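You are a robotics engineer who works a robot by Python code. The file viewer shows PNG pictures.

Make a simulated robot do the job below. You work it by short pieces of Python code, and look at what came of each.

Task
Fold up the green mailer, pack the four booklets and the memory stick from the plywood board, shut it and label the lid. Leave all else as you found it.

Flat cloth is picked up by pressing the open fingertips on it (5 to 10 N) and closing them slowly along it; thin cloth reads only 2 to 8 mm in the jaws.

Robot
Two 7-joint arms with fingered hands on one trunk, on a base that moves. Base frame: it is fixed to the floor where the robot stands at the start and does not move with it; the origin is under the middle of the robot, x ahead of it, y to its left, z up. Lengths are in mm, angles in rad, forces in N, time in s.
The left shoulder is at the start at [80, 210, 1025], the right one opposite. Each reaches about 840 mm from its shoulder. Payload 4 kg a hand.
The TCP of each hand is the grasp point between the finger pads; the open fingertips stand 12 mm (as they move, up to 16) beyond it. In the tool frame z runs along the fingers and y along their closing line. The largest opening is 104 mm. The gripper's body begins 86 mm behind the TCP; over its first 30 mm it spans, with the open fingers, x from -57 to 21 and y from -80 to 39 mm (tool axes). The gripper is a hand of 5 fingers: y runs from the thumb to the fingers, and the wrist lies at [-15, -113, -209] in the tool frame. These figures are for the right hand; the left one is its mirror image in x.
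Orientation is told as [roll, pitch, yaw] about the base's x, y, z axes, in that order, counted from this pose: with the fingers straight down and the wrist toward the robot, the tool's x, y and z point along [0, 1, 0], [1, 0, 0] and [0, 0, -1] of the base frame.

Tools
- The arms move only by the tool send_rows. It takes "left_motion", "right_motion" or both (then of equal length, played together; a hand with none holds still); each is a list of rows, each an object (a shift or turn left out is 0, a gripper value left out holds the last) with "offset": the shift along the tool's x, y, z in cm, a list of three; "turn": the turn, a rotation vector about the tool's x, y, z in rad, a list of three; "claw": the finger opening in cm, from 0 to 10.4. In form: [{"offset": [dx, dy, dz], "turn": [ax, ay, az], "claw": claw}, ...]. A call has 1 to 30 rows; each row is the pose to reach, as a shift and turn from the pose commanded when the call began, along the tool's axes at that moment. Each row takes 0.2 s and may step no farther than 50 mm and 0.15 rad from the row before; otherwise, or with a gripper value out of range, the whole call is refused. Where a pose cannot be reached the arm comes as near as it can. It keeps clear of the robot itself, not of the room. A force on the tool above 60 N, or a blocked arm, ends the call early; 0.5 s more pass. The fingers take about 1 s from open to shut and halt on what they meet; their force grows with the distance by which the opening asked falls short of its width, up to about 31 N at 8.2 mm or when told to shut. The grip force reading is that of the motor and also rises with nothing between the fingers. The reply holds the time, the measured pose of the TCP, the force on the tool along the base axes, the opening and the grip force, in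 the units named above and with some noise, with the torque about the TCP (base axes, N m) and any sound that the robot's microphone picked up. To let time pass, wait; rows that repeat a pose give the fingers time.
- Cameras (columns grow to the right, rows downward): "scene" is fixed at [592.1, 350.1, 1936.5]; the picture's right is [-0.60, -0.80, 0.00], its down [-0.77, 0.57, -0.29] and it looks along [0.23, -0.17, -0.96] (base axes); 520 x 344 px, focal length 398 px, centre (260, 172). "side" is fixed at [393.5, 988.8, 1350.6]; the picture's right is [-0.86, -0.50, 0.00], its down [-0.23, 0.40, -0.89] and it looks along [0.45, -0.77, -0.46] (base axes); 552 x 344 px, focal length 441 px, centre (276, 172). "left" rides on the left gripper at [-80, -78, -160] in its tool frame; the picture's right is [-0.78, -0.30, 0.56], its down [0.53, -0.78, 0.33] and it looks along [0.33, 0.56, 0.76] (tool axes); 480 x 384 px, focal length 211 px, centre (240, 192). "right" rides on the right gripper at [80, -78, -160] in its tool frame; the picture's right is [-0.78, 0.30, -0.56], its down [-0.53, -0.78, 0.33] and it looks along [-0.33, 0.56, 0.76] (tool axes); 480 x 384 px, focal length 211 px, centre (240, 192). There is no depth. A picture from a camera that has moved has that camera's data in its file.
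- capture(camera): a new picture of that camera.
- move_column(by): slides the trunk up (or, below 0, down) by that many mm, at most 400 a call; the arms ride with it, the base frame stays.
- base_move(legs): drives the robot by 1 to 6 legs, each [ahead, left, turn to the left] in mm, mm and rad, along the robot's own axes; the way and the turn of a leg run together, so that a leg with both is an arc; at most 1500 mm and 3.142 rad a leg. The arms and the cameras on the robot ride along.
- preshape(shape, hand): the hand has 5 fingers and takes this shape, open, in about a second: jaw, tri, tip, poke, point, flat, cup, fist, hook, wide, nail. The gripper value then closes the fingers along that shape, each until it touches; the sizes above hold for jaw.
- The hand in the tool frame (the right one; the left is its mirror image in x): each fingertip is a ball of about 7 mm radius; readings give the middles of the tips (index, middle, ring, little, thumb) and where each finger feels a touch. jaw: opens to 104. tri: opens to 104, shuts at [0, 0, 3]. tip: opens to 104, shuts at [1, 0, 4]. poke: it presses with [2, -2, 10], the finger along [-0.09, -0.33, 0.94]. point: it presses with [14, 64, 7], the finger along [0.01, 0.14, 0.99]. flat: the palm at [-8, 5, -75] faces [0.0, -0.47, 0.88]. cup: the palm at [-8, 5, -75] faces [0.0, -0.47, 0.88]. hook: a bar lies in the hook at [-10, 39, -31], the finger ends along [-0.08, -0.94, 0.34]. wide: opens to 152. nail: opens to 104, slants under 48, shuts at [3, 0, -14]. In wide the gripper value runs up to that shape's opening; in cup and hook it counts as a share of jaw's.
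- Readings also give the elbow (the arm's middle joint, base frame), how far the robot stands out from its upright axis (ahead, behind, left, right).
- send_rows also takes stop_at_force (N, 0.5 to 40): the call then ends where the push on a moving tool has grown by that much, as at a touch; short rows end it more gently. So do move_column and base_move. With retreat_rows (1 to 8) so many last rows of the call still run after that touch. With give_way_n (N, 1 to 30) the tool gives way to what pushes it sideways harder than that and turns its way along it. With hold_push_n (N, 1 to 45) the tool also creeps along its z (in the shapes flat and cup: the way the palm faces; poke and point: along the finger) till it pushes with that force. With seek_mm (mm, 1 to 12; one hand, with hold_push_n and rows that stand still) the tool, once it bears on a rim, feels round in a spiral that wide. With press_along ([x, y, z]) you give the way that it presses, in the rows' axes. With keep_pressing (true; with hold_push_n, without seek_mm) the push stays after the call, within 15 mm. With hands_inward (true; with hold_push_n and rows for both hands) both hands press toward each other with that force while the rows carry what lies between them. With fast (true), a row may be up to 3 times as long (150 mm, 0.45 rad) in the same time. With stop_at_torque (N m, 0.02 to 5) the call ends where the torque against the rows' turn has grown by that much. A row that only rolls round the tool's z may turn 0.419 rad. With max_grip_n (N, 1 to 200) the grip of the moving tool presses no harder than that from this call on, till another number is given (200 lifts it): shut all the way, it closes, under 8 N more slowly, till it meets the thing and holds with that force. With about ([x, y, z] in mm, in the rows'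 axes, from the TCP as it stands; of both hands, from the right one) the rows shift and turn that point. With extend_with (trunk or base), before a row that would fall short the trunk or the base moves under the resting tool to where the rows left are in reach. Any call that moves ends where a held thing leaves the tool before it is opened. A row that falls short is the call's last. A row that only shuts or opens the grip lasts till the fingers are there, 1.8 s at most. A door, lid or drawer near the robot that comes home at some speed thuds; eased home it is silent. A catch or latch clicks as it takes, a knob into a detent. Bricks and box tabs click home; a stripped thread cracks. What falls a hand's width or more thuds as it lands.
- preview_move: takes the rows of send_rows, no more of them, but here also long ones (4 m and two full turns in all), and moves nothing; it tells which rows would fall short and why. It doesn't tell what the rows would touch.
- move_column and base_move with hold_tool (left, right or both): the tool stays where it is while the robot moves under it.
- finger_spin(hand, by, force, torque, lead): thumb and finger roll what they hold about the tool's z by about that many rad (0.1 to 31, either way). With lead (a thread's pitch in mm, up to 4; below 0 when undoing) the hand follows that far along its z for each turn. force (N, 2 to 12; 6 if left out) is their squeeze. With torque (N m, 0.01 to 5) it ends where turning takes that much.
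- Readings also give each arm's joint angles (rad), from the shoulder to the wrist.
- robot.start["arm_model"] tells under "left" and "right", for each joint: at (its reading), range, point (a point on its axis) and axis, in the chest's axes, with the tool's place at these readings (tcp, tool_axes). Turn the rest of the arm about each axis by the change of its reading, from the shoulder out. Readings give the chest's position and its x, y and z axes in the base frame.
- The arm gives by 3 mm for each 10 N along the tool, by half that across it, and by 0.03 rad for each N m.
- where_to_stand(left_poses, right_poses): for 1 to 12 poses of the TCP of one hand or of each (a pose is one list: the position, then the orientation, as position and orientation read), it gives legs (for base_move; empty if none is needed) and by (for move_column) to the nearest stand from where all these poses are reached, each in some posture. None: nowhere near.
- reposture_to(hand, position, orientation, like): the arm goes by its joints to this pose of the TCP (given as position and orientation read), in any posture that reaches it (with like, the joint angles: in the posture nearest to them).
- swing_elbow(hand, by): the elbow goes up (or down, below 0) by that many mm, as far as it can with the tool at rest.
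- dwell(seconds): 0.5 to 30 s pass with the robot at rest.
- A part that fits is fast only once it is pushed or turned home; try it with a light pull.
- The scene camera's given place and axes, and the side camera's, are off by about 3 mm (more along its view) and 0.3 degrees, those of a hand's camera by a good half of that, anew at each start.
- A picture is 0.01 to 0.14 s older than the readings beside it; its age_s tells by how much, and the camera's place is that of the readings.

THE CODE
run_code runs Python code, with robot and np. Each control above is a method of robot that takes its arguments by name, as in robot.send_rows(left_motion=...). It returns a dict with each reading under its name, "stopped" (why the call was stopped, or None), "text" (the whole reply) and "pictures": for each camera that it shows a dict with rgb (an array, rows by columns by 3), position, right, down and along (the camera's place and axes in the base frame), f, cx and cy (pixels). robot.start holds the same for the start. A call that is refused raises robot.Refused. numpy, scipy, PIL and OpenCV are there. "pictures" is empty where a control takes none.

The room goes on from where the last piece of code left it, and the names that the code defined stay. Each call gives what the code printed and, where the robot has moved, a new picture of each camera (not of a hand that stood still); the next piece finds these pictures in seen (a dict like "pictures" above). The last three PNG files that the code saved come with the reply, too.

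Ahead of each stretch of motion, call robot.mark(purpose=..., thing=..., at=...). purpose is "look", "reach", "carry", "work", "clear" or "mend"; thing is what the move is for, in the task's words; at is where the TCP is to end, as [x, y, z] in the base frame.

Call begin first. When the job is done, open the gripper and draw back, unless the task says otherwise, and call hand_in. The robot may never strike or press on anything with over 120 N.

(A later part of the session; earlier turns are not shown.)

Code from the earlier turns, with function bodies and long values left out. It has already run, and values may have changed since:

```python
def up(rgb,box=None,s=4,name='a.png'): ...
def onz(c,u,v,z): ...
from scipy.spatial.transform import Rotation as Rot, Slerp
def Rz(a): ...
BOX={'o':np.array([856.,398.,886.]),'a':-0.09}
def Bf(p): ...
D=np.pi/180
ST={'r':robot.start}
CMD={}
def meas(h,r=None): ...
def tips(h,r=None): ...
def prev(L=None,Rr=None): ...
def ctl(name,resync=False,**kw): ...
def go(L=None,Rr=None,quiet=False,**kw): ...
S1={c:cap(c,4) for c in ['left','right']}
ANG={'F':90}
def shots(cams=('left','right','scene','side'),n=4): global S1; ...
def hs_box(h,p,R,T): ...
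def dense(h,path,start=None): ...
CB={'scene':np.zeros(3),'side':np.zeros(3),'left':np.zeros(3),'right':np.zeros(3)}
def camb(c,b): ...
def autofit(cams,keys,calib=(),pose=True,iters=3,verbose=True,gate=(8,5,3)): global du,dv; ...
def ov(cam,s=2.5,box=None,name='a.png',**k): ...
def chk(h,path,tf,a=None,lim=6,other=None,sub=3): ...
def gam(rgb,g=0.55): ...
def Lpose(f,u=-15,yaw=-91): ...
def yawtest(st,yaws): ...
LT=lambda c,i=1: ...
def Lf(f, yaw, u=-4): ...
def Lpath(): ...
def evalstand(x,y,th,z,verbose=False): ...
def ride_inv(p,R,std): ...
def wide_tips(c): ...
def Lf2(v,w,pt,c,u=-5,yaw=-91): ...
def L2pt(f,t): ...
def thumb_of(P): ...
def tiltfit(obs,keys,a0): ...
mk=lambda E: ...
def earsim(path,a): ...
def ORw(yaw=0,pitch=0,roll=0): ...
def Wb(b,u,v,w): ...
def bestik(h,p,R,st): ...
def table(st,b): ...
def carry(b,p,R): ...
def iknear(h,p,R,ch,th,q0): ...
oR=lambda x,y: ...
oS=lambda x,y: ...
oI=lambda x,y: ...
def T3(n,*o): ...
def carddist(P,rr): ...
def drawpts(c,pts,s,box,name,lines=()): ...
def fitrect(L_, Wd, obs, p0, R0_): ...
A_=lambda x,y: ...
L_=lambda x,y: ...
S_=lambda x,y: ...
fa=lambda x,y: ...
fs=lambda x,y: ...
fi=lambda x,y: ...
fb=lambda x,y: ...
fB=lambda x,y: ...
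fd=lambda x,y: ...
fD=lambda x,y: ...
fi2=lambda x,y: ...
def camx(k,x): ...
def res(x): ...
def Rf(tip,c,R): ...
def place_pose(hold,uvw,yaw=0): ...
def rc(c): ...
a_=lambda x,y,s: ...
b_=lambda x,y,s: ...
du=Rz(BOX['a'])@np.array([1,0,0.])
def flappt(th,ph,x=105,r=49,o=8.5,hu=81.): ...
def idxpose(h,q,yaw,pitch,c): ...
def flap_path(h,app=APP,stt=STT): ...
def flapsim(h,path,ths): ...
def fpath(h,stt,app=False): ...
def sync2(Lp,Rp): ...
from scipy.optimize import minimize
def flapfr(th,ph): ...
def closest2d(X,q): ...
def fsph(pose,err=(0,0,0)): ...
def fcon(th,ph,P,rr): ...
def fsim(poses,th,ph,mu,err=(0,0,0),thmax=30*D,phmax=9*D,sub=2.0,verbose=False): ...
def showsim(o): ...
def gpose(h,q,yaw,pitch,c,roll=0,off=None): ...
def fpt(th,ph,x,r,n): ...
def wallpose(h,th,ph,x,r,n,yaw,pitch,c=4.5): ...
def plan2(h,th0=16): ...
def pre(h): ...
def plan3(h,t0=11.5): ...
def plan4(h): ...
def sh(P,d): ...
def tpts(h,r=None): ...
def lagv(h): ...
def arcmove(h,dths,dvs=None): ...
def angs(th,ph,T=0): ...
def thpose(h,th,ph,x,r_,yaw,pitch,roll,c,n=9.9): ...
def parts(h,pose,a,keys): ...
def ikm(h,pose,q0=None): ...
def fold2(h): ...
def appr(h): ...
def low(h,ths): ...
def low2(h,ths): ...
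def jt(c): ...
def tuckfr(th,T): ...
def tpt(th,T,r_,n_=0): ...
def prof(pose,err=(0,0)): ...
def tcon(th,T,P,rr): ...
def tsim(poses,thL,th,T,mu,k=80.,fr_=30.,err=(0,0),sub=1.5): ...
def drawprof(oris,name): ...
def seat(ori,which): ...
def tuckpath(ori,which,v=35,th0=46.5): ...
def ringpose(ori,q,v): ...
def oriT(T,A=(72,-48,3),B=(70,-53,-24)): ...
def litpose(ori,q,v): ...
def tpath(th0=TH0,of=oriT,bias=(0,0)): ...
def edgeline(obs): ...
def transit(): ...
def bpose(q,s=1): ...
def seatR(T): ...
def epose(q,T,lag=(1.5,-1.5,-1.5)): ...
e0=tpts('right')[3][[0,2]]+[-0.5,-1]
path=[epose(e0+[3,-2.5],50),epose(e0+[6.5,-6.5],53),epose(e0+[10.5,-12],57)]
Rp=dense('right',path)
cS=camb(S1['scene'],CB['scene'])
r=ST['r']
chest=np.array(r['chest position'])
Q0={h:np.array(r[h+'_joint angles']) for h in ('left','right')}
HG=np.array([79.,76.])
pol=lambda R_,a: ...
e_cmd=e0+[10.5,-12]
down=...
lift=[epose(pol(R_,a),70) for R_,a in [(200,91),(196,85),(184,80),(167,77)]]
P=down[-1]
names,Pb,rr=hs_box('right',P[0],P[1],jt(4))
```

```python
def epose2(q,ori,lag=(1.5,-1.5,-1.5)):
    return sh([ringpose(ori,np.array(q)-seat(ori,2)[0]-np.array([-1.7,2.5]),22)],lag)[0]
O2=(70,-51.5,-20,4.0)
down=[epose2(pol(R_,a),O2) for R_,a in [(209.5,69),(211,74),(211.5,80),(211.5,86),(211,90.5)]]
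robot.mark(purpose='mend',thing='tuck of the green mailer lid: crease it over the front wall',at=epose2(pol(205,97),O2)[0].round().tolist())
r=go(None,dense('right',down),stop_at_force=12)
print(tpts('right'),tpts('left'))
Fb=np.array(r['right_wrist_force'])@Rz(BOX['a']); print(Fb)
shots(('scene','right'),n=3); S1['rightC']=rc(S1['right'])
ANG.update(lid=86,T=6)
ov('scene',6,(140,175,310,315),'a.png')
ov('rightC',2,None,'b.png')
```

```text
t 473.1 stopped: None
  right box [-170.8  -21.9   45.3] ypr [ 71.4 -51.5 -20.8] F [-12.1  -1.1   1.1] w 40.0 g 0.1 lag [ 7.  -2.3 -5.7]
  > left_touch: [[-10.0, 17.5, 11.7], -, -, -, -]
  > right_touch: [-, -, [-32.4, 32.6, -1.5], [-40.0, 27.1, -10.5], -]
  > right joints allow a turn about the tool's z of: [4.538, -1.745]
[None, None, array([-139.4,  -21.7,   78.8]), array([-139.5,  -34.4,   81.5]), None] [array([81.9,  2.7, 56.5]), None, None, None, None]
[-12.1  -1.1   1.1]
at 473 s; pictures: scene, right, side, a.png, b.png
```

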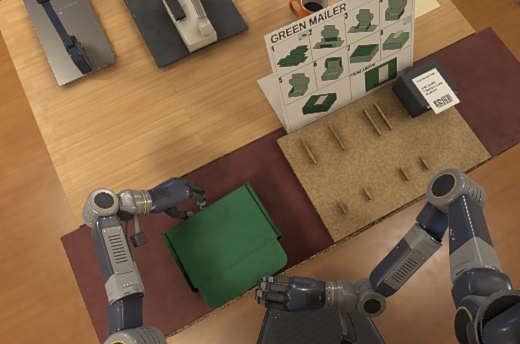

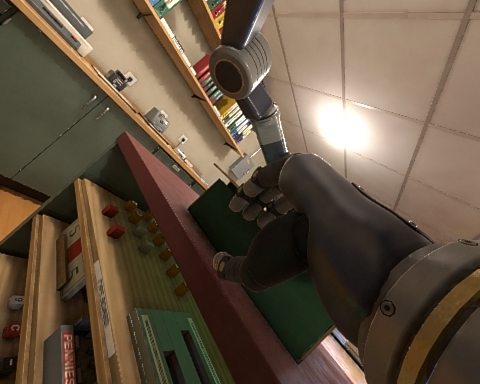

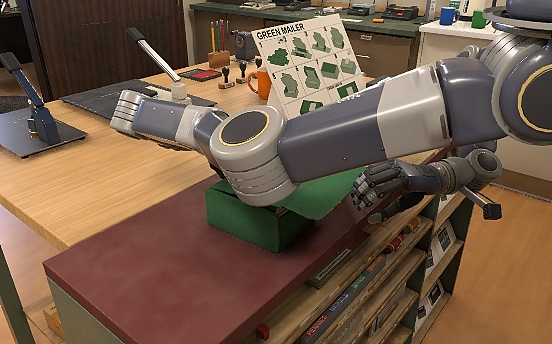

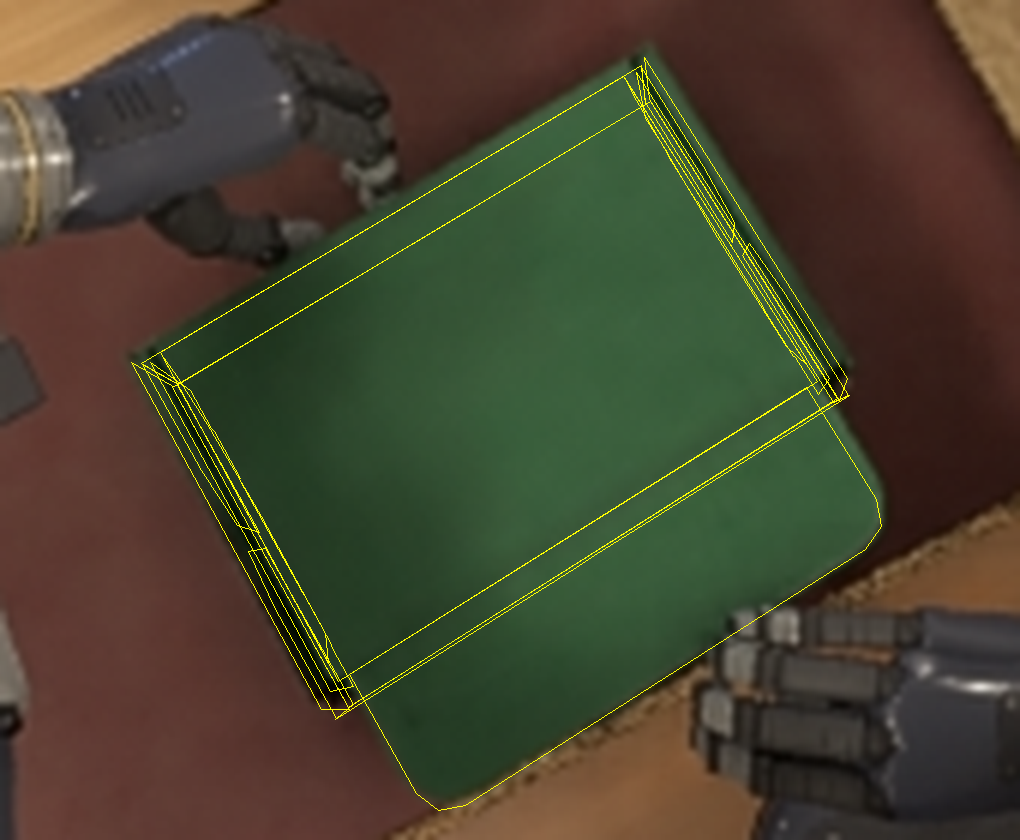

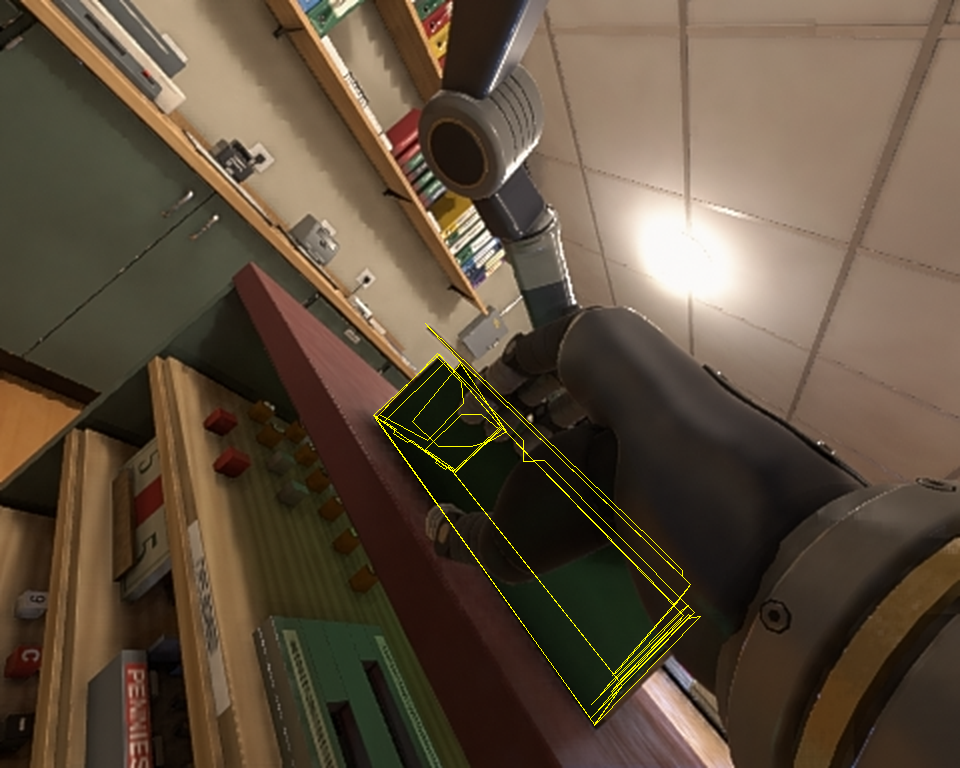

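```python
O3=(68,-49,-17,4.0)
brk=[epose2(pol(210,93.5),(69,-50.5,-19,4.0)),epose2(pol(208,96),O3),epose2(pol(206,98),O3)]
for P in brk: print(Bf(P[0]+P[1]@jt(4)[4]),Bf(P[0]+P[1]@jt(4)[0]))
print(Bf(tips('right')[4]))
r=go(None,dense('right',brk),stop_at_force=12)
r=ctl('dwell',False,seconds=0.5)
print(tpts('right'),tpts('left'),Bf(tips('right')[4]))
shots(('scene','right','side'),n=3); S1['rightC']=rc(S1['right'])
ANG.update(lid=84,T=32)
ov('scene',6,(140,175,310,315),'a.png')
ov('side',6,(260,140,420,270),'b.png',only=['T','lid','F'])
```

```text
[-167.7  -39.3    6.3] [-159.5   -3.    46.3]
[-166.3  -40.4   -1.3] [-157.2   -3.4   37.9]
[-163.4  -40.4   -8.3] [-154.4   -3.4   30.9]
[-174.3  -36.6   21.5]
t 475.4 stopped: None
  right box [-158.5  -23.2   19.7] ypr [ 68.  -49.1 -17.1] F [ 0.6 -0.4  0. ] w 40.5 g 0.0 lag [ 0.4 -1.9 -5.6]
  > right joints allow a turn about the tool's z of: [4.712, -2.094]
t 475.9 stopped: None
  left box [89.3 22.  59.2] ypr [-83.4 -13.9 -21.1] F [0.7 0.2 0.4] w 21.0 g 0.1 lag [-0.1 -0.8  2. ]
  right box [-158.6  -23.2   19.3] ypr [ 68.  -49.1 -17.1] F [-0.5 -0.6  0.5] w 40.5 g 0.1 lag [ 0.5 -1.9 -5.2]
  > left_mean force: [0.25, 0.24, -0.07]
  > right_mean force: [0.6, -0.13, 0.35]
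[] [] [-163.4  -38.4   -4. ]
at 476 s; pictures: scene, right, left, side, a.png, b.png
```

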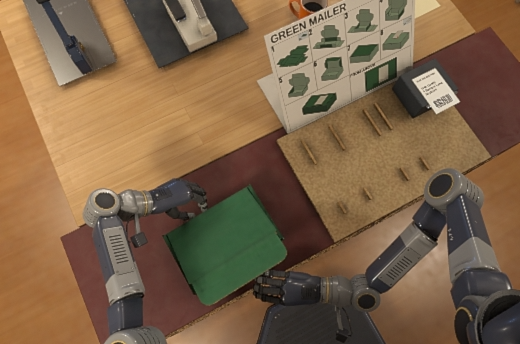

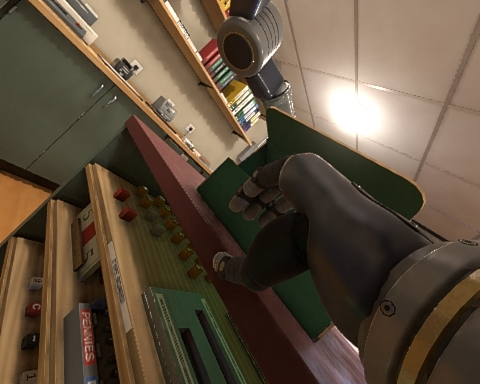

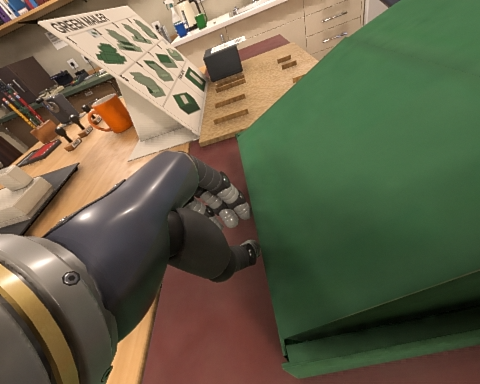

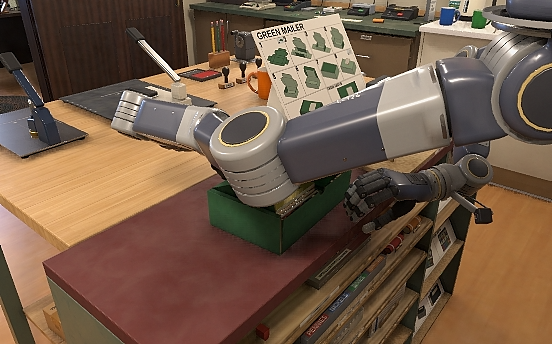

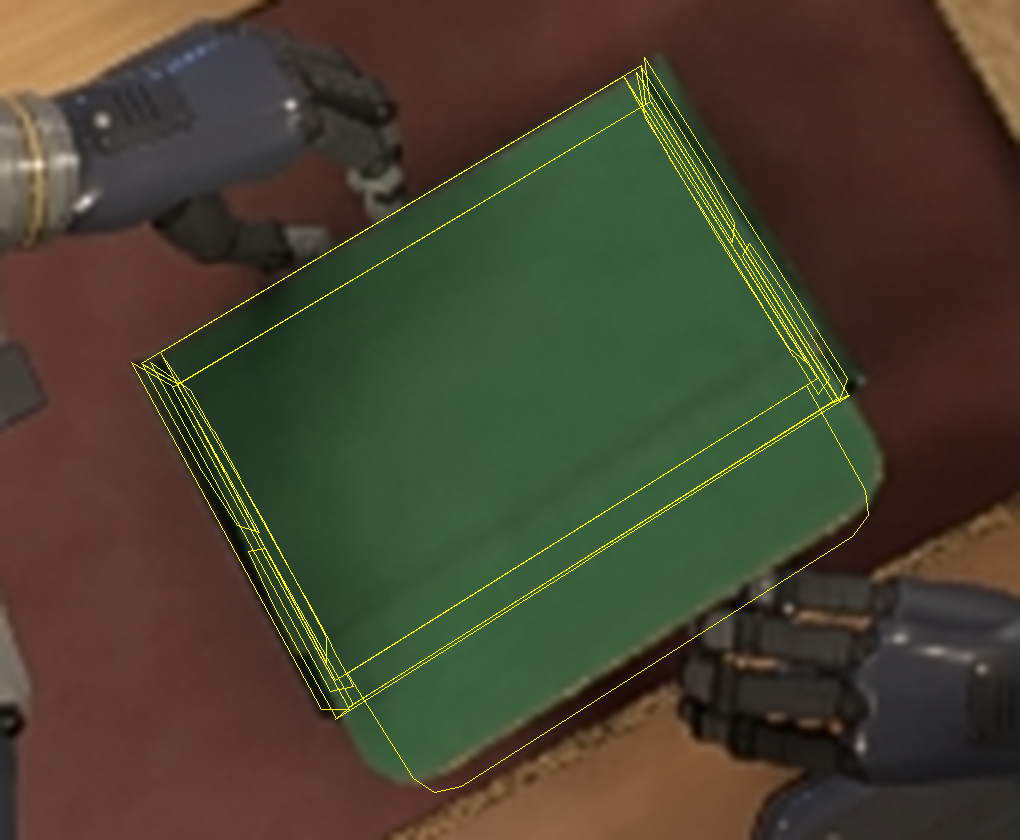

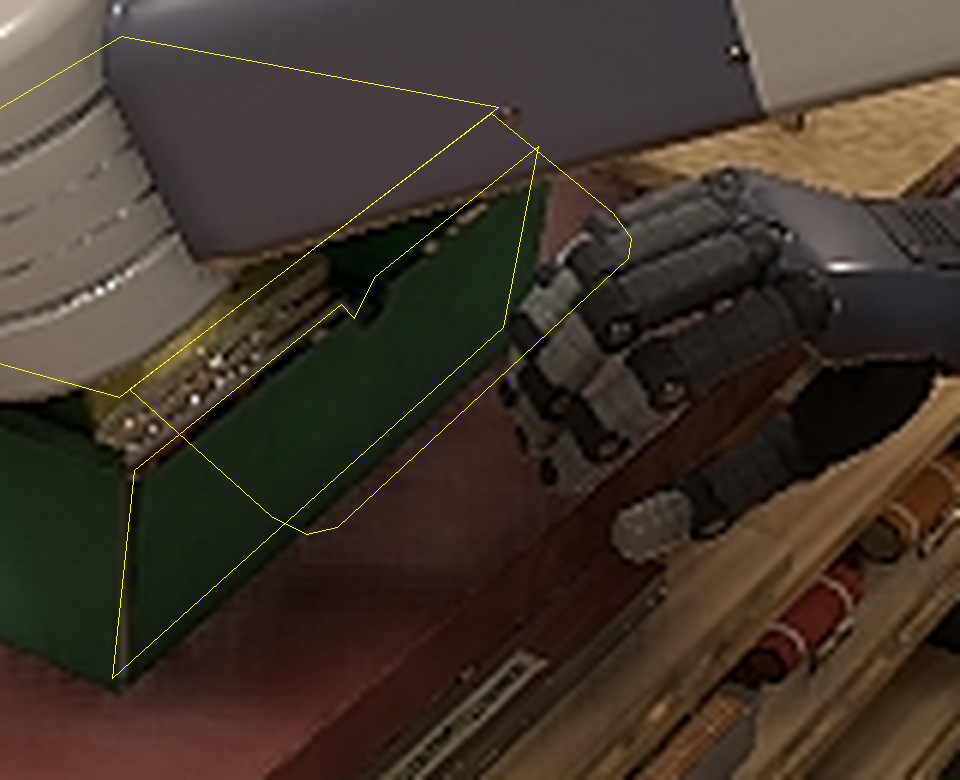

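```python
shots(n=5); S1['rightC']=rc(S1['right'])
BOX['o']=BOX['o']-2*du
ANG.update(lid=62,T=10)
autofit(['scene','left','rightC'],['lid','T'],(),pose=True,gate=(7,4,2))
ov('scene',6,(140,175,310,315),'a.png')
ov('rightC',2.2,None,'b.png')
up(gam(S1['right']['rgb'],0.6),(180,90,440,250),4,'c.png')
```

```text
[757.6 341.4 881. ] -0.0944 {'lid': 64.1, 'T': 13.9} {'scene': 150, 'left': 133, 'rightC': 87} med 0.48 {}
at 476 s; pictures: a.png, b.png, c.png
```

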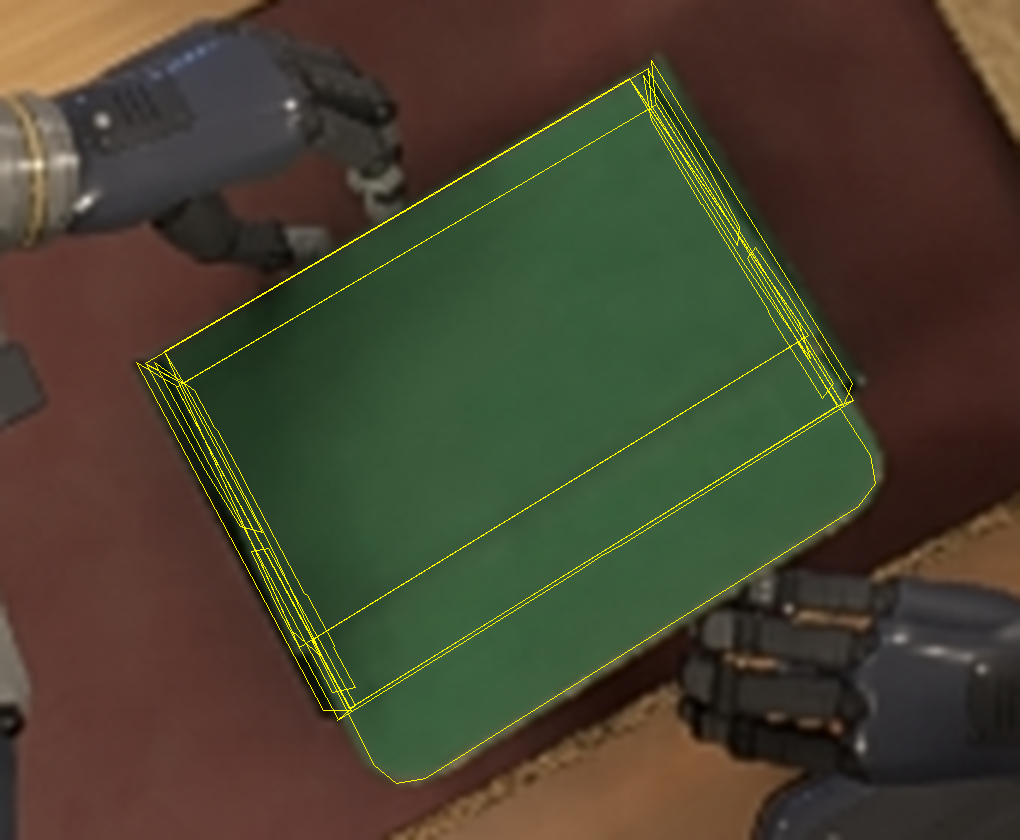

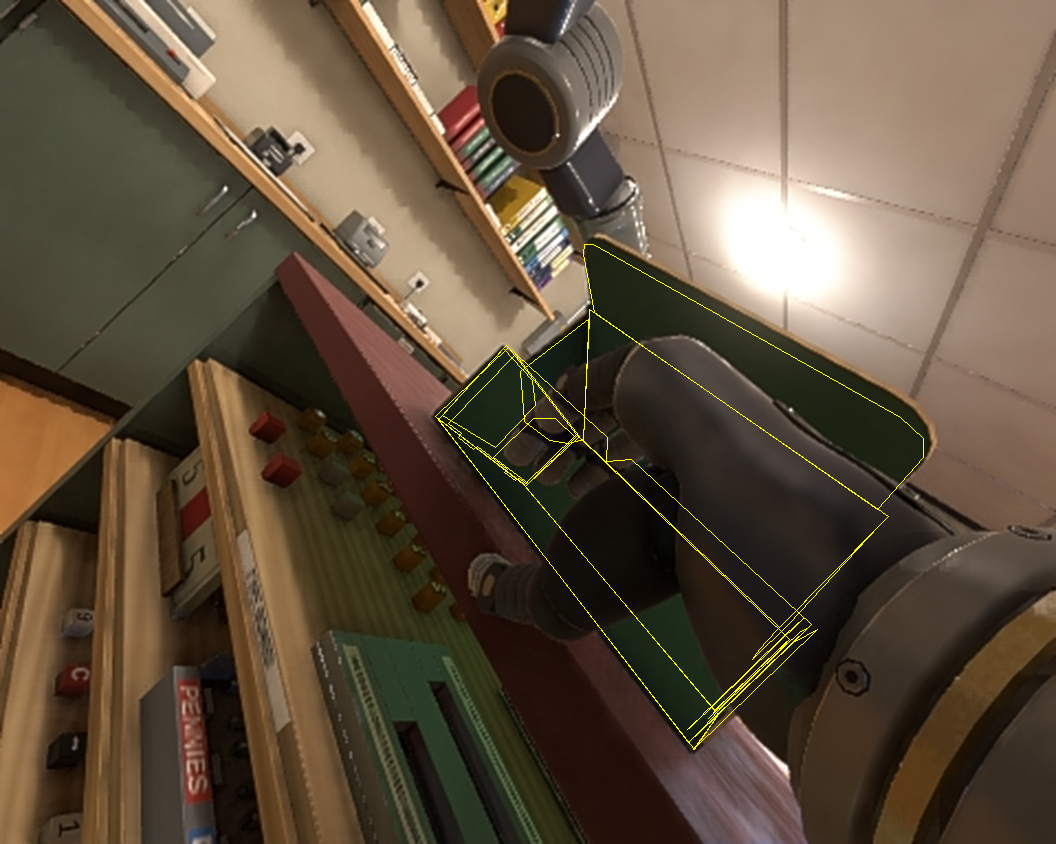

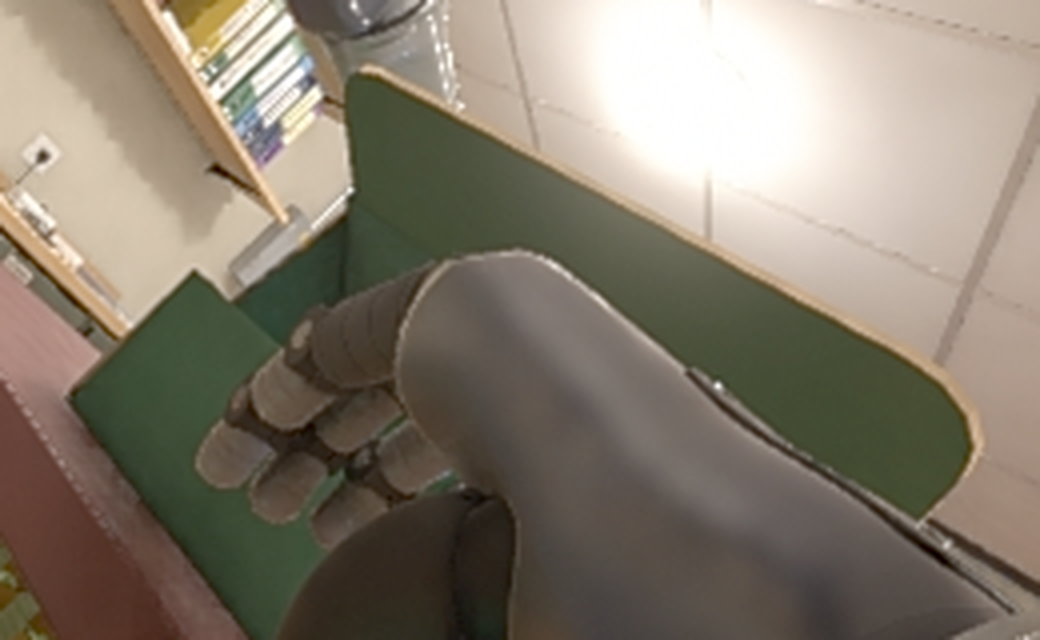

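```python
cS=camb(S1['scene'],CB['scene']); cR=camb(S1['rightC'],CB['rightC']); cR0=camb(S1['right'],CB['right'])
oS=[(cS,np.array(p)/6+(140,175)) for p in [(470,752),(600,672),(820,530)]]
oR=[np.array(p)/4+(180,90) for p in [(450,112),(650,218),(880,345)]]
print(edgeline(oS+[(cR,p) for p in oR]),edgeline(oS+[(cR0,p) for p in oR]),tpt(65,13,66))
print([Bf(t) for t in tips('right')[[2,3]]],[Bf(t) for t in tips('left')[[0,4]]])
```

```text
(array([-126.4,  159.2]), array([ 0. ,  0.3, -0.3,  0.1, -0.4,  0.2])) (array([-126.4,  158.8]), array([ 0. ,  0.3, -0.3, -0.1, -0.4,  0.4])) [-123.2  154.1]
[array([-126.9,  -21.9,   45.2]), array([-121.5,  -34.9,   57.7])] [array([86.3,  5.9, 61.6]), array([87.2, 40.3, 52.5])]
at 476 s; pictures: none, as the robot has not moved
```

```python
E0=np.array([-126.4,159.])
O2=(70,-51.5,-20,4.0)
upP=[epose2((-143,88),(69,-50,-18,4.0)),epose2((-149,130),O2),epose2((-146,160),O2),epose2(E0+[-9,7],O2,(0.5,-1.5,-3))]
a=dict(ANG); a.update(lid=63.2,T=11.5); print(chk('right',upP,jt,a,10))
robot.mark(purpose='mend',thing='edge of the tuck of the green mailer',at=upP[-1][0].round().tolist())
r=go(None,dense('right',upP))
print([Bf(t) for t in tips('right')[[2,3]]],seat(O2,2)[0])
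```

```text
{'th3/table': (-3, 0), 'th2/table': (-3, 0), 'lit3/T': (7, 3), 'ring3/T': (9, 3)}
t 477.7 stopped: None
  right box [-168.9  -22.9  132.4] ypr [ 69.6 -51.5 -19.5] F [ 0.6  0.4 -0.3] w 40.4 g 0.0 lag [ 0.7 -1.3 -2.4]
  > right joints allow a turn about the tool's z of: [2.094, -1.222]
[array([-140.2,  -22.6,  159.5]), array([-135.4,  -36. ,  171.8])] [7.6 3. ]
at 478 s; pictures: scene, right, side
```

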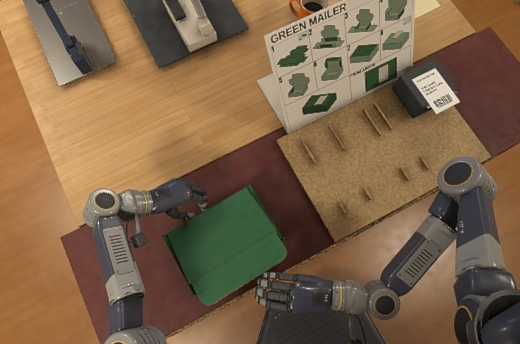

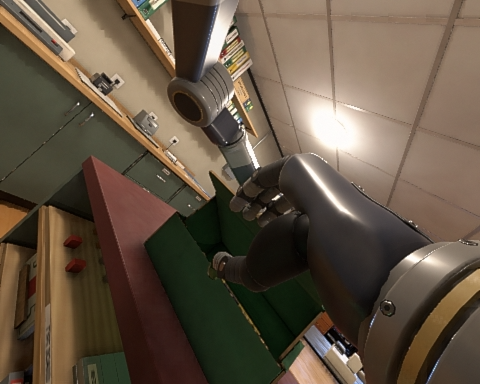

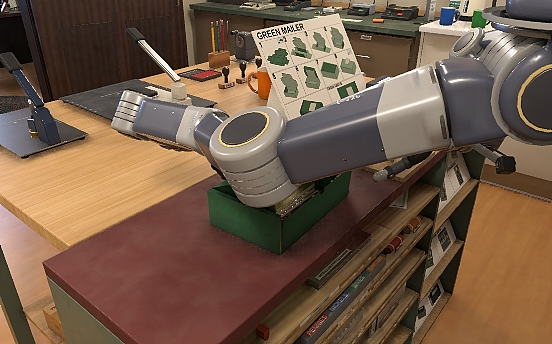

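```python
O4=(70,-53,-24,4.0)
mixo=lambda s:tuple(np.array(O2)*(1-s)+np.array(O4)*s)
LG=(1.0,-1.5,-3)
fold3=[epose2(q,mixo(s),LG) for q,s in [((-126,161.5),0),((-121.5,153.5),0),((-118.5,143.5),.2),((-116,135.5),.5),((-111,130.5),.8),((-103,125.5),1)]]
robot.mark(purpose='work',thing='tuck of the green mailer lid',at=fold3[-1][0].round().tolist())
r=go(None,dense('right',fold3),stop_at_force=17)
r=ctl('dwell',False,seconds=0.6)
print(tpts('right'),[Bf(t) for t in tips('right')[[2,3]]],tpts('left'))
shots(n=4); S1['rightC']=rc(S1['right'])
ANG.update(lid=56,T=65)
ov('scene',6,(140,175,310,315),'a.png')
ov('rightC',3,(100,130,380,384),'b.png')
```

```text
t 480.5 stopped: None
  right box [-137.4  -22.6   89.8] ypr [ 70.5 -53.2 -24.3] F [-7.1 -0.7  0.9] w 40.0 g 0.1 lag [ 3.7  0.2 -2.1]
  > left_touch: [[-9.9, 16.9, 11.8], -, -, -, -]
  > right_touch: [-, -, [-32.5, 33.6, -1.7], [-45.7, 30.1, -7.1], -]
  > right joints allow a turn about the tool's z of: [2.443, -1.571]
t 481.2 stopped: None
  left box [94.5 24.3 59.5] ypr [-82.5 -13.9 -20.9] F [7.4 0.4 0.2] w 20.7 g 0.1 lag [-3.8 -1.3  1.7]
  right box [-137.1  -22.5   89.7] ypr [ 70.4 -53.2 -24.2] F [-6.1 -1.   1.8] w 40.0 g 0.0 lag [ 3.4  0.  -2. ]
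  > left_mean force: [7.37, 0.45, -0.36]
  > left_touch: [[-10.2, 17.1, 11.5], -, -, -, -]
  > right_mean force: [-6.0, 0.71, 1.88]
  > right_touch: [-, -, [-33.1, 33.3, -2.1], [-45.0, 30.1, -7.4], -]
[None, None, array([-106.9,  -25.2,  125.6]), array([-102. ,  -37.2,  128.9]), None] [array([-110.4,  -24. ,  118.2]), array([-106.8,  -39.1,  130.9])] [array([83.4,  4.4, 56.7]), None, None, None, None]
at 481 s; pictures: scene, right, left, side, a.png, b.png
```

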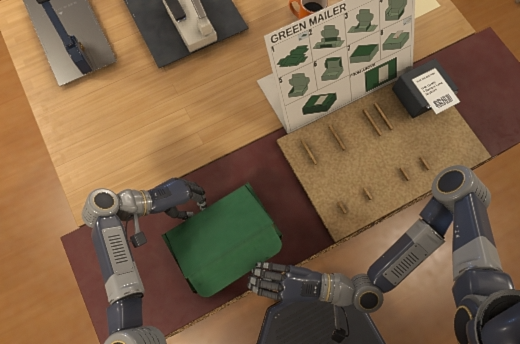

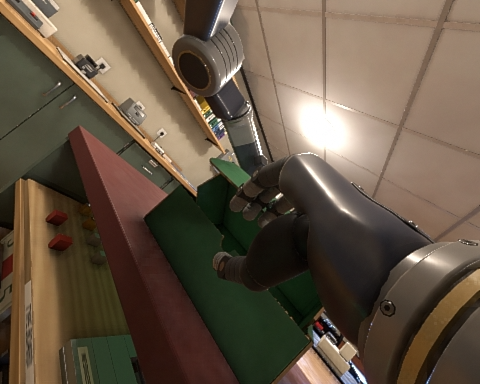

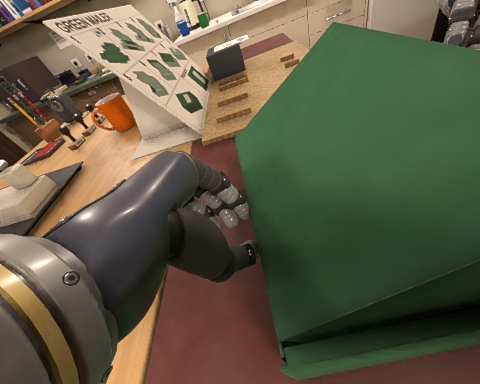

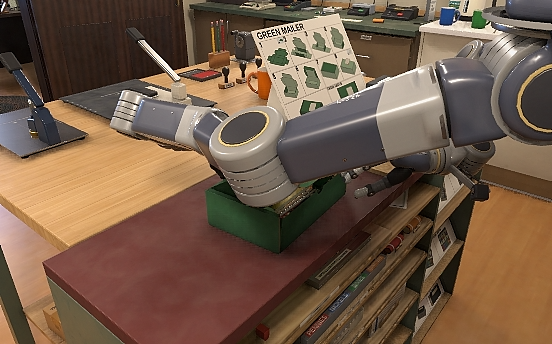

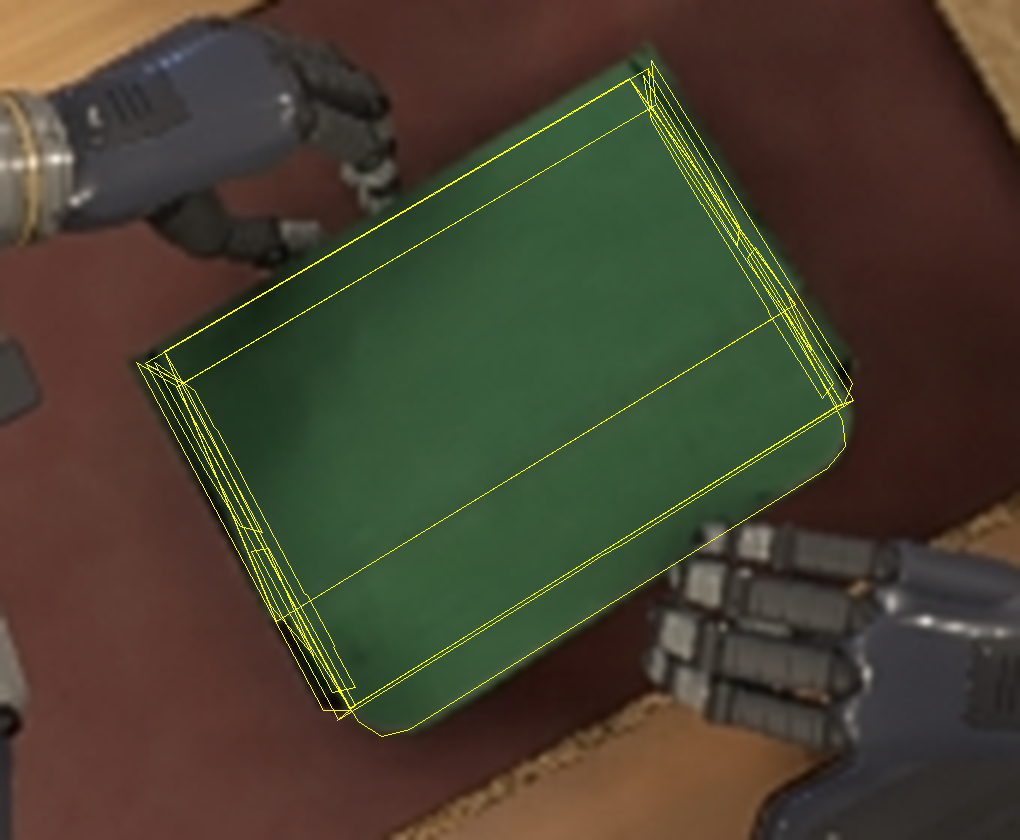

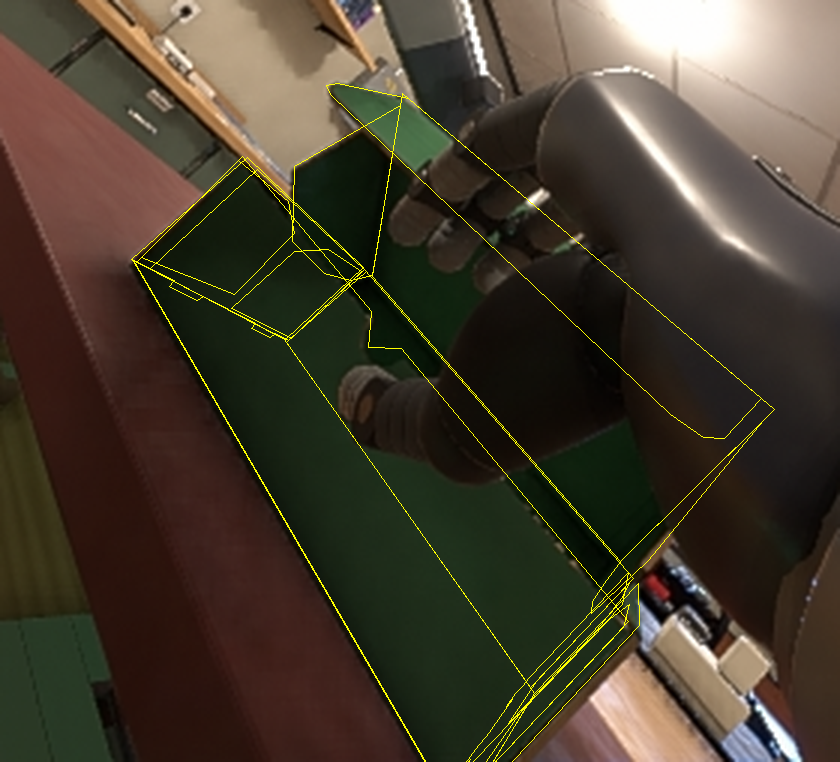

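```python
BOX['o']=BOX['o']+3.5*du
ANG.update(B=90,lid=57.5,T=63)
autofit(['scene','left','rightC'],['lid','T'],(),pose=True,gate=(4,3,2))
print(tpts('right'),[Bf(t) for t in tips('right')[[1,2,3]]],tpts('left'),tpt(ANG['lid'],ANG['T'],66))
cS=camb(S1['scene'],CB['scene']); cR=camb(S1['rightC'],CB['rightC'])
up(gam(S1['right']['rgb'],0.6),(130,140,290,270),6.5,'a.png')
ov('left',2.2,None,'b.png')
up(gam(S1['side']['rgb'],0.6),(260,160,390,260),7,'c.png')
```

```text
[761. 341. 881.] -0.0793 {'lid': 57.6, 'T': 59.6} {'scene': 155, 'left': 162, 'rightC': 105} med 0.62 {}
[None, None, array([-110.7,  -23.4,  125.6]), array([-106. ,  -35.5,  128.9]), None] [array([-123.9,  -10. ,  112.6]), array([-114.2,  -22.2,  118.2]), array([-110.8,  -37.3,  130.9])] [array([80. ,  3.3, 56.7]), None, None, None, None] [-107.9  127.5]
at 481 s; pictures: a.png, b.png, c.png
```

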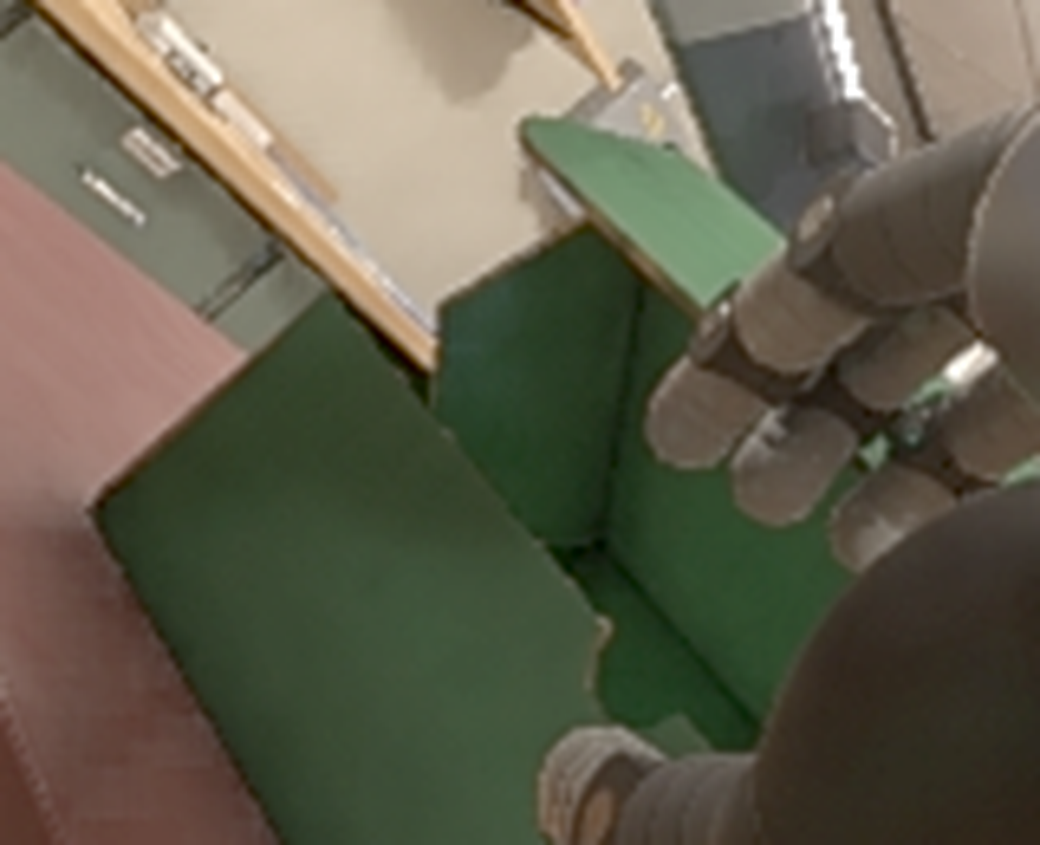

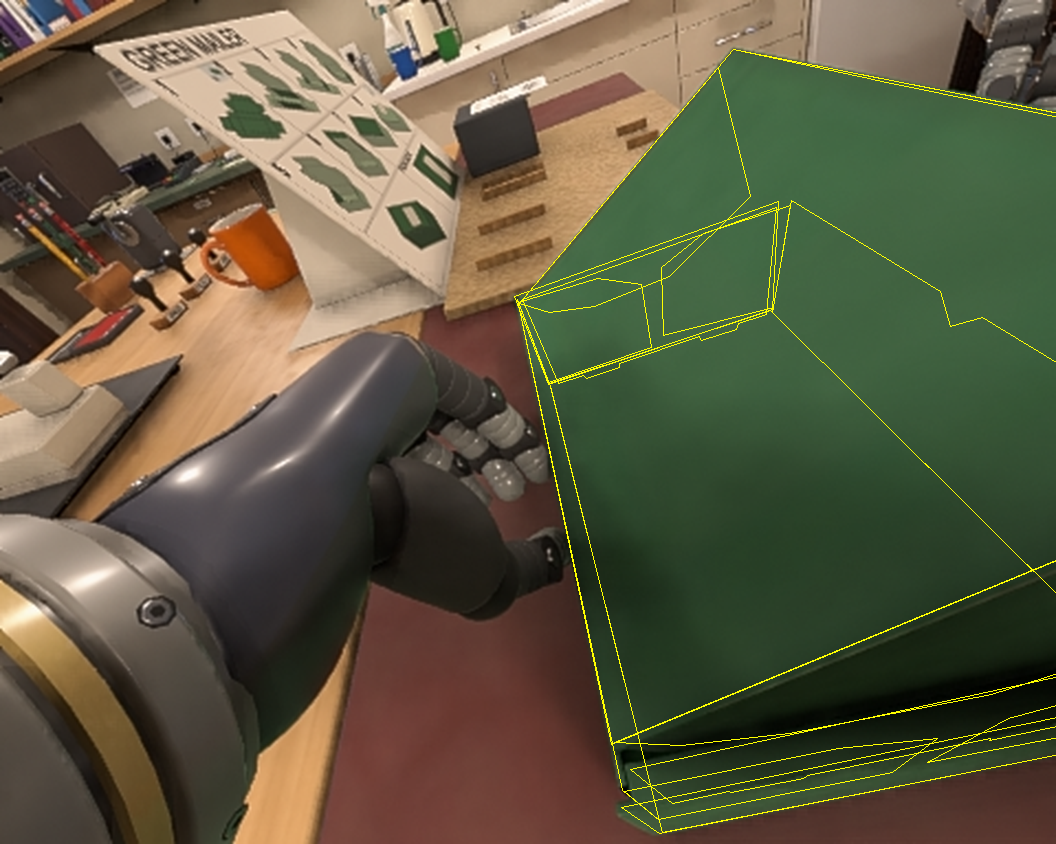

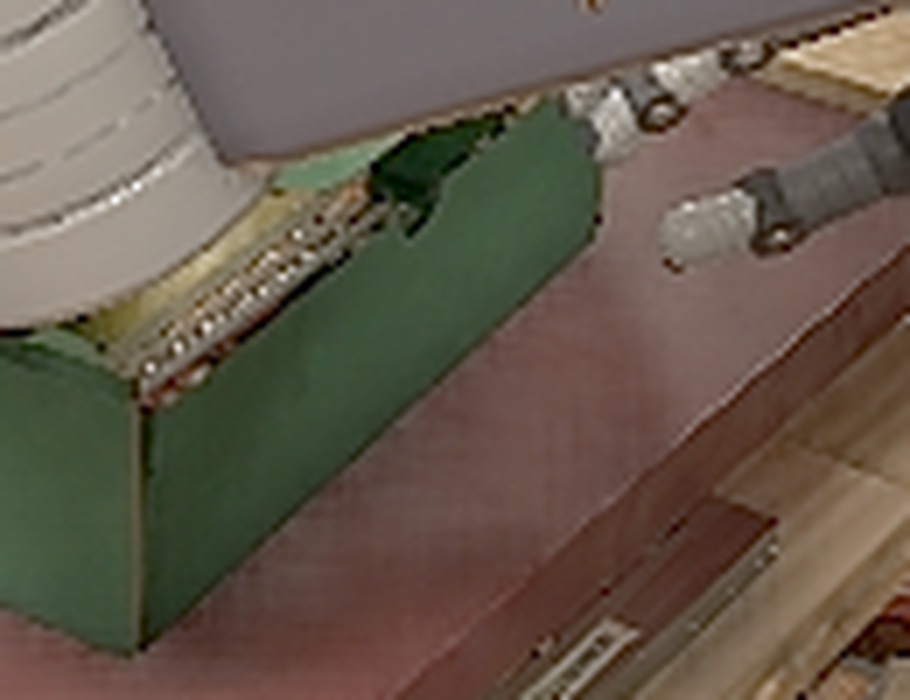

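```python
TL=68.5
def tuckfr(th,T):
    H=np.array([79-153*np.sin(th),75.7+153*np.cos(th)]); ps=th+T; e=np.array([-np.sin(ps),np.cos(ps)]); n=np.array([np.cos(ps),np.sin(ps)]); return H,e,n
def tcon(th,T,P,rr):
    H,e,n=tuckfr(th,T); s=np.clip((P-H)@e,0,TL); d=P-H-s[:,None]*e; dist=np.linalg.norm(d,axis=1)
    return dist-rr-1.2,s,d/dist[:,None]
def prof(pose,err=(0,0)):
    p,R,c=pose; T=jt(c); names,Pb,rr=hs_box('right',p,R,T)
    lug=(p+(T[:4]+[0,14.5,-6])@R.T-BOX['o'])@Rz(BOX['a'])
    names=np.r_[names,['lugI','lugM','lugR','lugL']]; Pb=np.r_[Pb,lug]; rr=np.r_[rr-1.0,[5.5]*4]
    ex=np.maximum(abs(Pb[:,1])-106,0); r2=np.sqrt(np.maximum(rr**2-ex**2,0)); r2[ex>=rr]=-100
    return names,Pb[:,[0,2]]+err,r2
def tsim2(poses,th,T,mu,ktq=lambda T:170+130*T,fr_=170.,err=(0,0),sub=1.0,K=4.0):
    out=[]; con=[]; nprev=0
    for ip in range(1,len(poses)):
        a,b=poses[ip-1],poses[ip]; rv=Rot.from_matrix(a[1].T@b[1]).as_rotvec(); n=int(max(np.linalg.norm(b[0]-a[0])/sub,np.linalg.norm(rv)/0.02,1))
        for s in np.arange(0 if ip==1 else 1,n+1)/n:
            pose=(a[0]+(b[0]-a[0])*s,a[1]@Rot.from_rotvec(rv*s).as_matrix(),4.0)
            names,P,rr=prof(pose,err); g,_,_=tcon(th,T,P,rr); kk=g<10; Pk,rk=P[kk],rr[kk]
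            fr=[(sl,cw+(P[i]-Po),nr,N) for i,sl,nr,N,cw,Po in con]; th0=th; T0=T; tq=ktq(T)
            def E(x):
                t,f=x*D; e=275*(t-44*D)**2+25*np.cos(t)+(fr_ if con else 3*fr_)*np.sqrt((t-th0)**2+1e-7)+tq*(f-T0)+100*(f-T0)**2
                if len(Pk): e+=0.5*K*(np.minimum(tcon(t,f,Pk,rk)[0],0)**2).sum()
                H,ee,_=tuckfr(t,f)
                for sl,tg,nr,N in fr:
                    d=H+sl*ee-tg; d=d[0]*nr[1]-d[1]*nr[0]; e+=mu*N*np.sqrt(d*d+0.002)
                return e
            x0=np.array([th,T])/D; r_=minimize(E,x0,method='Nelder-Mead',options=dict(initial_simplex=[x0,x0+[.3,0],x0+[0,.6]],xatol=.005,fatol=1e-4)); th,T=r_.x*D
            g,sl,nr=tcon(th,T,P,rr); H,ee,_=tuckfr(th,T)
            con=[(i,sl[i],nr[i],-K*g[i],H+sl[i]*ee,P[i]) for i in np.where(g<0)[0]]
        out.append((th/D,T/D,[(str(names[c[0]]),int(c[1]),round(float(c[3]),1)) for c in sorted(con,key=lambda c:-c[3])[:2]]))
    return out
def lp(th,T,rc_,roll,pitch=-53,n=6.2):
    o=(70,pitch,roll,4.0); s,Q=seat(o,2); return ringpose(o,tpt(th,T,rc_,n)-Q[3],22)
cur=(*meas('right'),4.0); print(Bf(cur[0]+cur[1]@jt(4)[3]), (Bf(tips('right')[3])[[0,2]]-tuckfr(57.6*D,60*D)[0])@np.c_[tuckfr(57.6*D,60*D)[1:]])
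def fin(SS): return [cur]+[lp(*s) for s in SS]
SS=[(57,68,63,-24),(56,75,57,-23),(55,81,50,-22),(54,88,46,-20),(54,96,44,-18),(55,101,43,-16),(59,101,43,-14),(63,100.5,43,-12),(67,100,43,-12)]
for mu in (0.35,0.55,0.8,1.0):
    o=tsim2(fin(SS),57.6*D,60*D,mu); print(mu,' '.join(f'{t:.0f}/{f:.0f}/{c[0][1] if c else None}' for t,f,c in o),o[-1][2],tpt(o[-1][0],o[-1][1],TL).round(1))
P=fin(SS)[-1]; print([Bf(P[0]+P[1]@t).round(1) for t in jt(4)])
```

```text
[-110.7  -36.5  129.7] [66.1  4.4]
0.35 56/69/64 53/79/63 50/87/63 48/93/62 48/99/61 48/103/60 53/103/60 57/102/60 61/102/59 [('lit3', 59, 6.7)] [-74.8  85.2]
0.55 56/69/64 53/79/64 50/87/63 48/93/62 47/99/61 48/103/61 52/103/61 56/103/60 60/102/60 [('lit3', 60, 6.6)] [-74.6  85.8]
0.8 56/69/65 53/79/64 50/87/63 48/94/63 47/100/62 48/103/61 52/103/61 56/103/61 60/102/60 [('lit3', 60, 6.6)] [-74.5  86.1]
1.0 56/69/65 53/79/64 50/87/63 48/94/63 47/100/62 48/103/62 52/103/61 56/103/61 60/102/61 [('lit3', 61, 6.6)] [-74.5  86.2]
[array([-112.8,   -3.9,   78.2]), array([-98. , -11.8,  80.2]), array([-85.7, -22. ,  85.2]), array([-77.6, -36.2,  95. ]), array([-119.3,  -38.2,   36.1])]
at 481 s; pictures: none, as the robot has not moved
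```

```python
def tsim3(poses,th,T,mu,ktq=lambda T:170+130*T,fr_=170.,err=(0,0),sub=1.0,K=5.0,rest=44):
    out=[]; con=[]
    for ip in range(1,len(poses)):
        a,b=poses[ip-1],poses[ip]; rv=Rot.from_matrix(a[1].T@b[1]).as_rotvec(); n=int(max(np.linalg.norm(b[0]-a[0])/sub,np.linalg.norm(rv)/0.02,1))
        for s in np.arange(0 if ip==1 else 1,n+1)/n:
            pose=(a[0]+(b[0]-a[0])*s,a[1]@Rot.from_rotvec(rv*s).as_matrix(),4.0)
            names,P,rr=prof(pose,err); g,_,_=tcon(th,T,P,rr); kk=g<6; Pk,rk=P[kk],rr[kk]
            fr=[(sl,cw+(P[i]-Po),nr,N) for i,sl,nr,N,cw,Po in con]; th0,T0=th,T; tq=ktq(T)
            for span in (1.6,0.25,0.04):
                t,f=np.meshgrid(th+np.linspace(-1,1,41)*span*D,T+np.linspace(-1,1,61)*3.5*span*D); t=t.ravel(); f=f.ravel()
                H=np.c_[79-153*np.sin(t),75.7+153*np.cos(t)]; e=np.c_[-np.sin(t+f),np.cos(t+f)]
                E=275*(t-rest*D)**2+25*np.cos(t)+(fr_ if con else 4*fr_)*abs(t-th0)+tq*(f-T0)+100*(f-T0)**2
                for p_,r_ in zip(Pk,rk):
                    sl=np.clip(((p_-H)*e).sum(1),0,TL); E+=0.5*K*np.minimum(np.linalg.norm(p_-H-sl[:,None]*e,axis=1)-r_-1.2,0)**2
                for sl,tg,nr,N in fr:
                    d=H+sl*e-tg; E+=mu*N*abs(d[:,0]*nr[1]-d[:,1]*nr[0])
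                i=E.argmin(); th,T=t[i],f[i]
            g,sl,nr=tcon(th,T,P,rr); H,ee,_=tuckfr(th,T)
            con=[(i,sl[i],nr[i],-K*g[i],H+sl[i]*ee,P[i]) for i in np.where(g<0)[0]]
        out.append((th/D,T/D,[(str(names[c[0]]),int(c[1]),round(float(c[3]),1)) for c in sorted(con,key=lambda c:-c[3])[:2]]))
    return out
def rep(SS,mus=(0.35,0.5,0.65,0.8,1.0),**k):
    for mu in mus:
        o=tsim3(fin(SS),57.6*D,60*D,mu,**k); print(mu,' '.join(f'{t:.0f}/{f:.0f}/{c[0][1] if c else None}' for t,f,c in o),o[-1][2],tpt(o[-1][0],o[-1][1],TL).round(1))
rep(SS)
```

```text
0.35 56/69/65 53/79/64 50/87/63 48/94/62 48/99/60 49/103/60 53/103/59 57/103/59 61/102/59 [('lit3', 59, 6.8)] [-74.7  84.3]
0.5 56/69/65 53/79/64 50/87/63 48/94/62 47/100/62 48/103/61 52/103/61 56/103/60 60/102/60 [('lit3', 60, 6.6)] [-74.3  85.6]
0.65 56/70/65 53/79/64 50/88/63 47/94/63 47/100/62 48/103/62 52/103/62 56/103/61 60/103/61 [('lit3', 61, 6.5)] [-74.1  86.3]
0.8 56/70/65 53/80/64 50/88/64 47/94/63 47/100/63 48/104/62 52/103/62 56/103/61 60/103/61 [('lit3', 61, 6.5)] [-74.   86.5]
1.0 56/70/65 53/80/64 50/88/64 47/94/63 47/100/63 48/104/62 52/103/62 56/103/62 60/103/61 [('lit3', 61, 6.5)] [-73.9  86.7]
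at 481 s; pictures: none, as the robot has not moved
```

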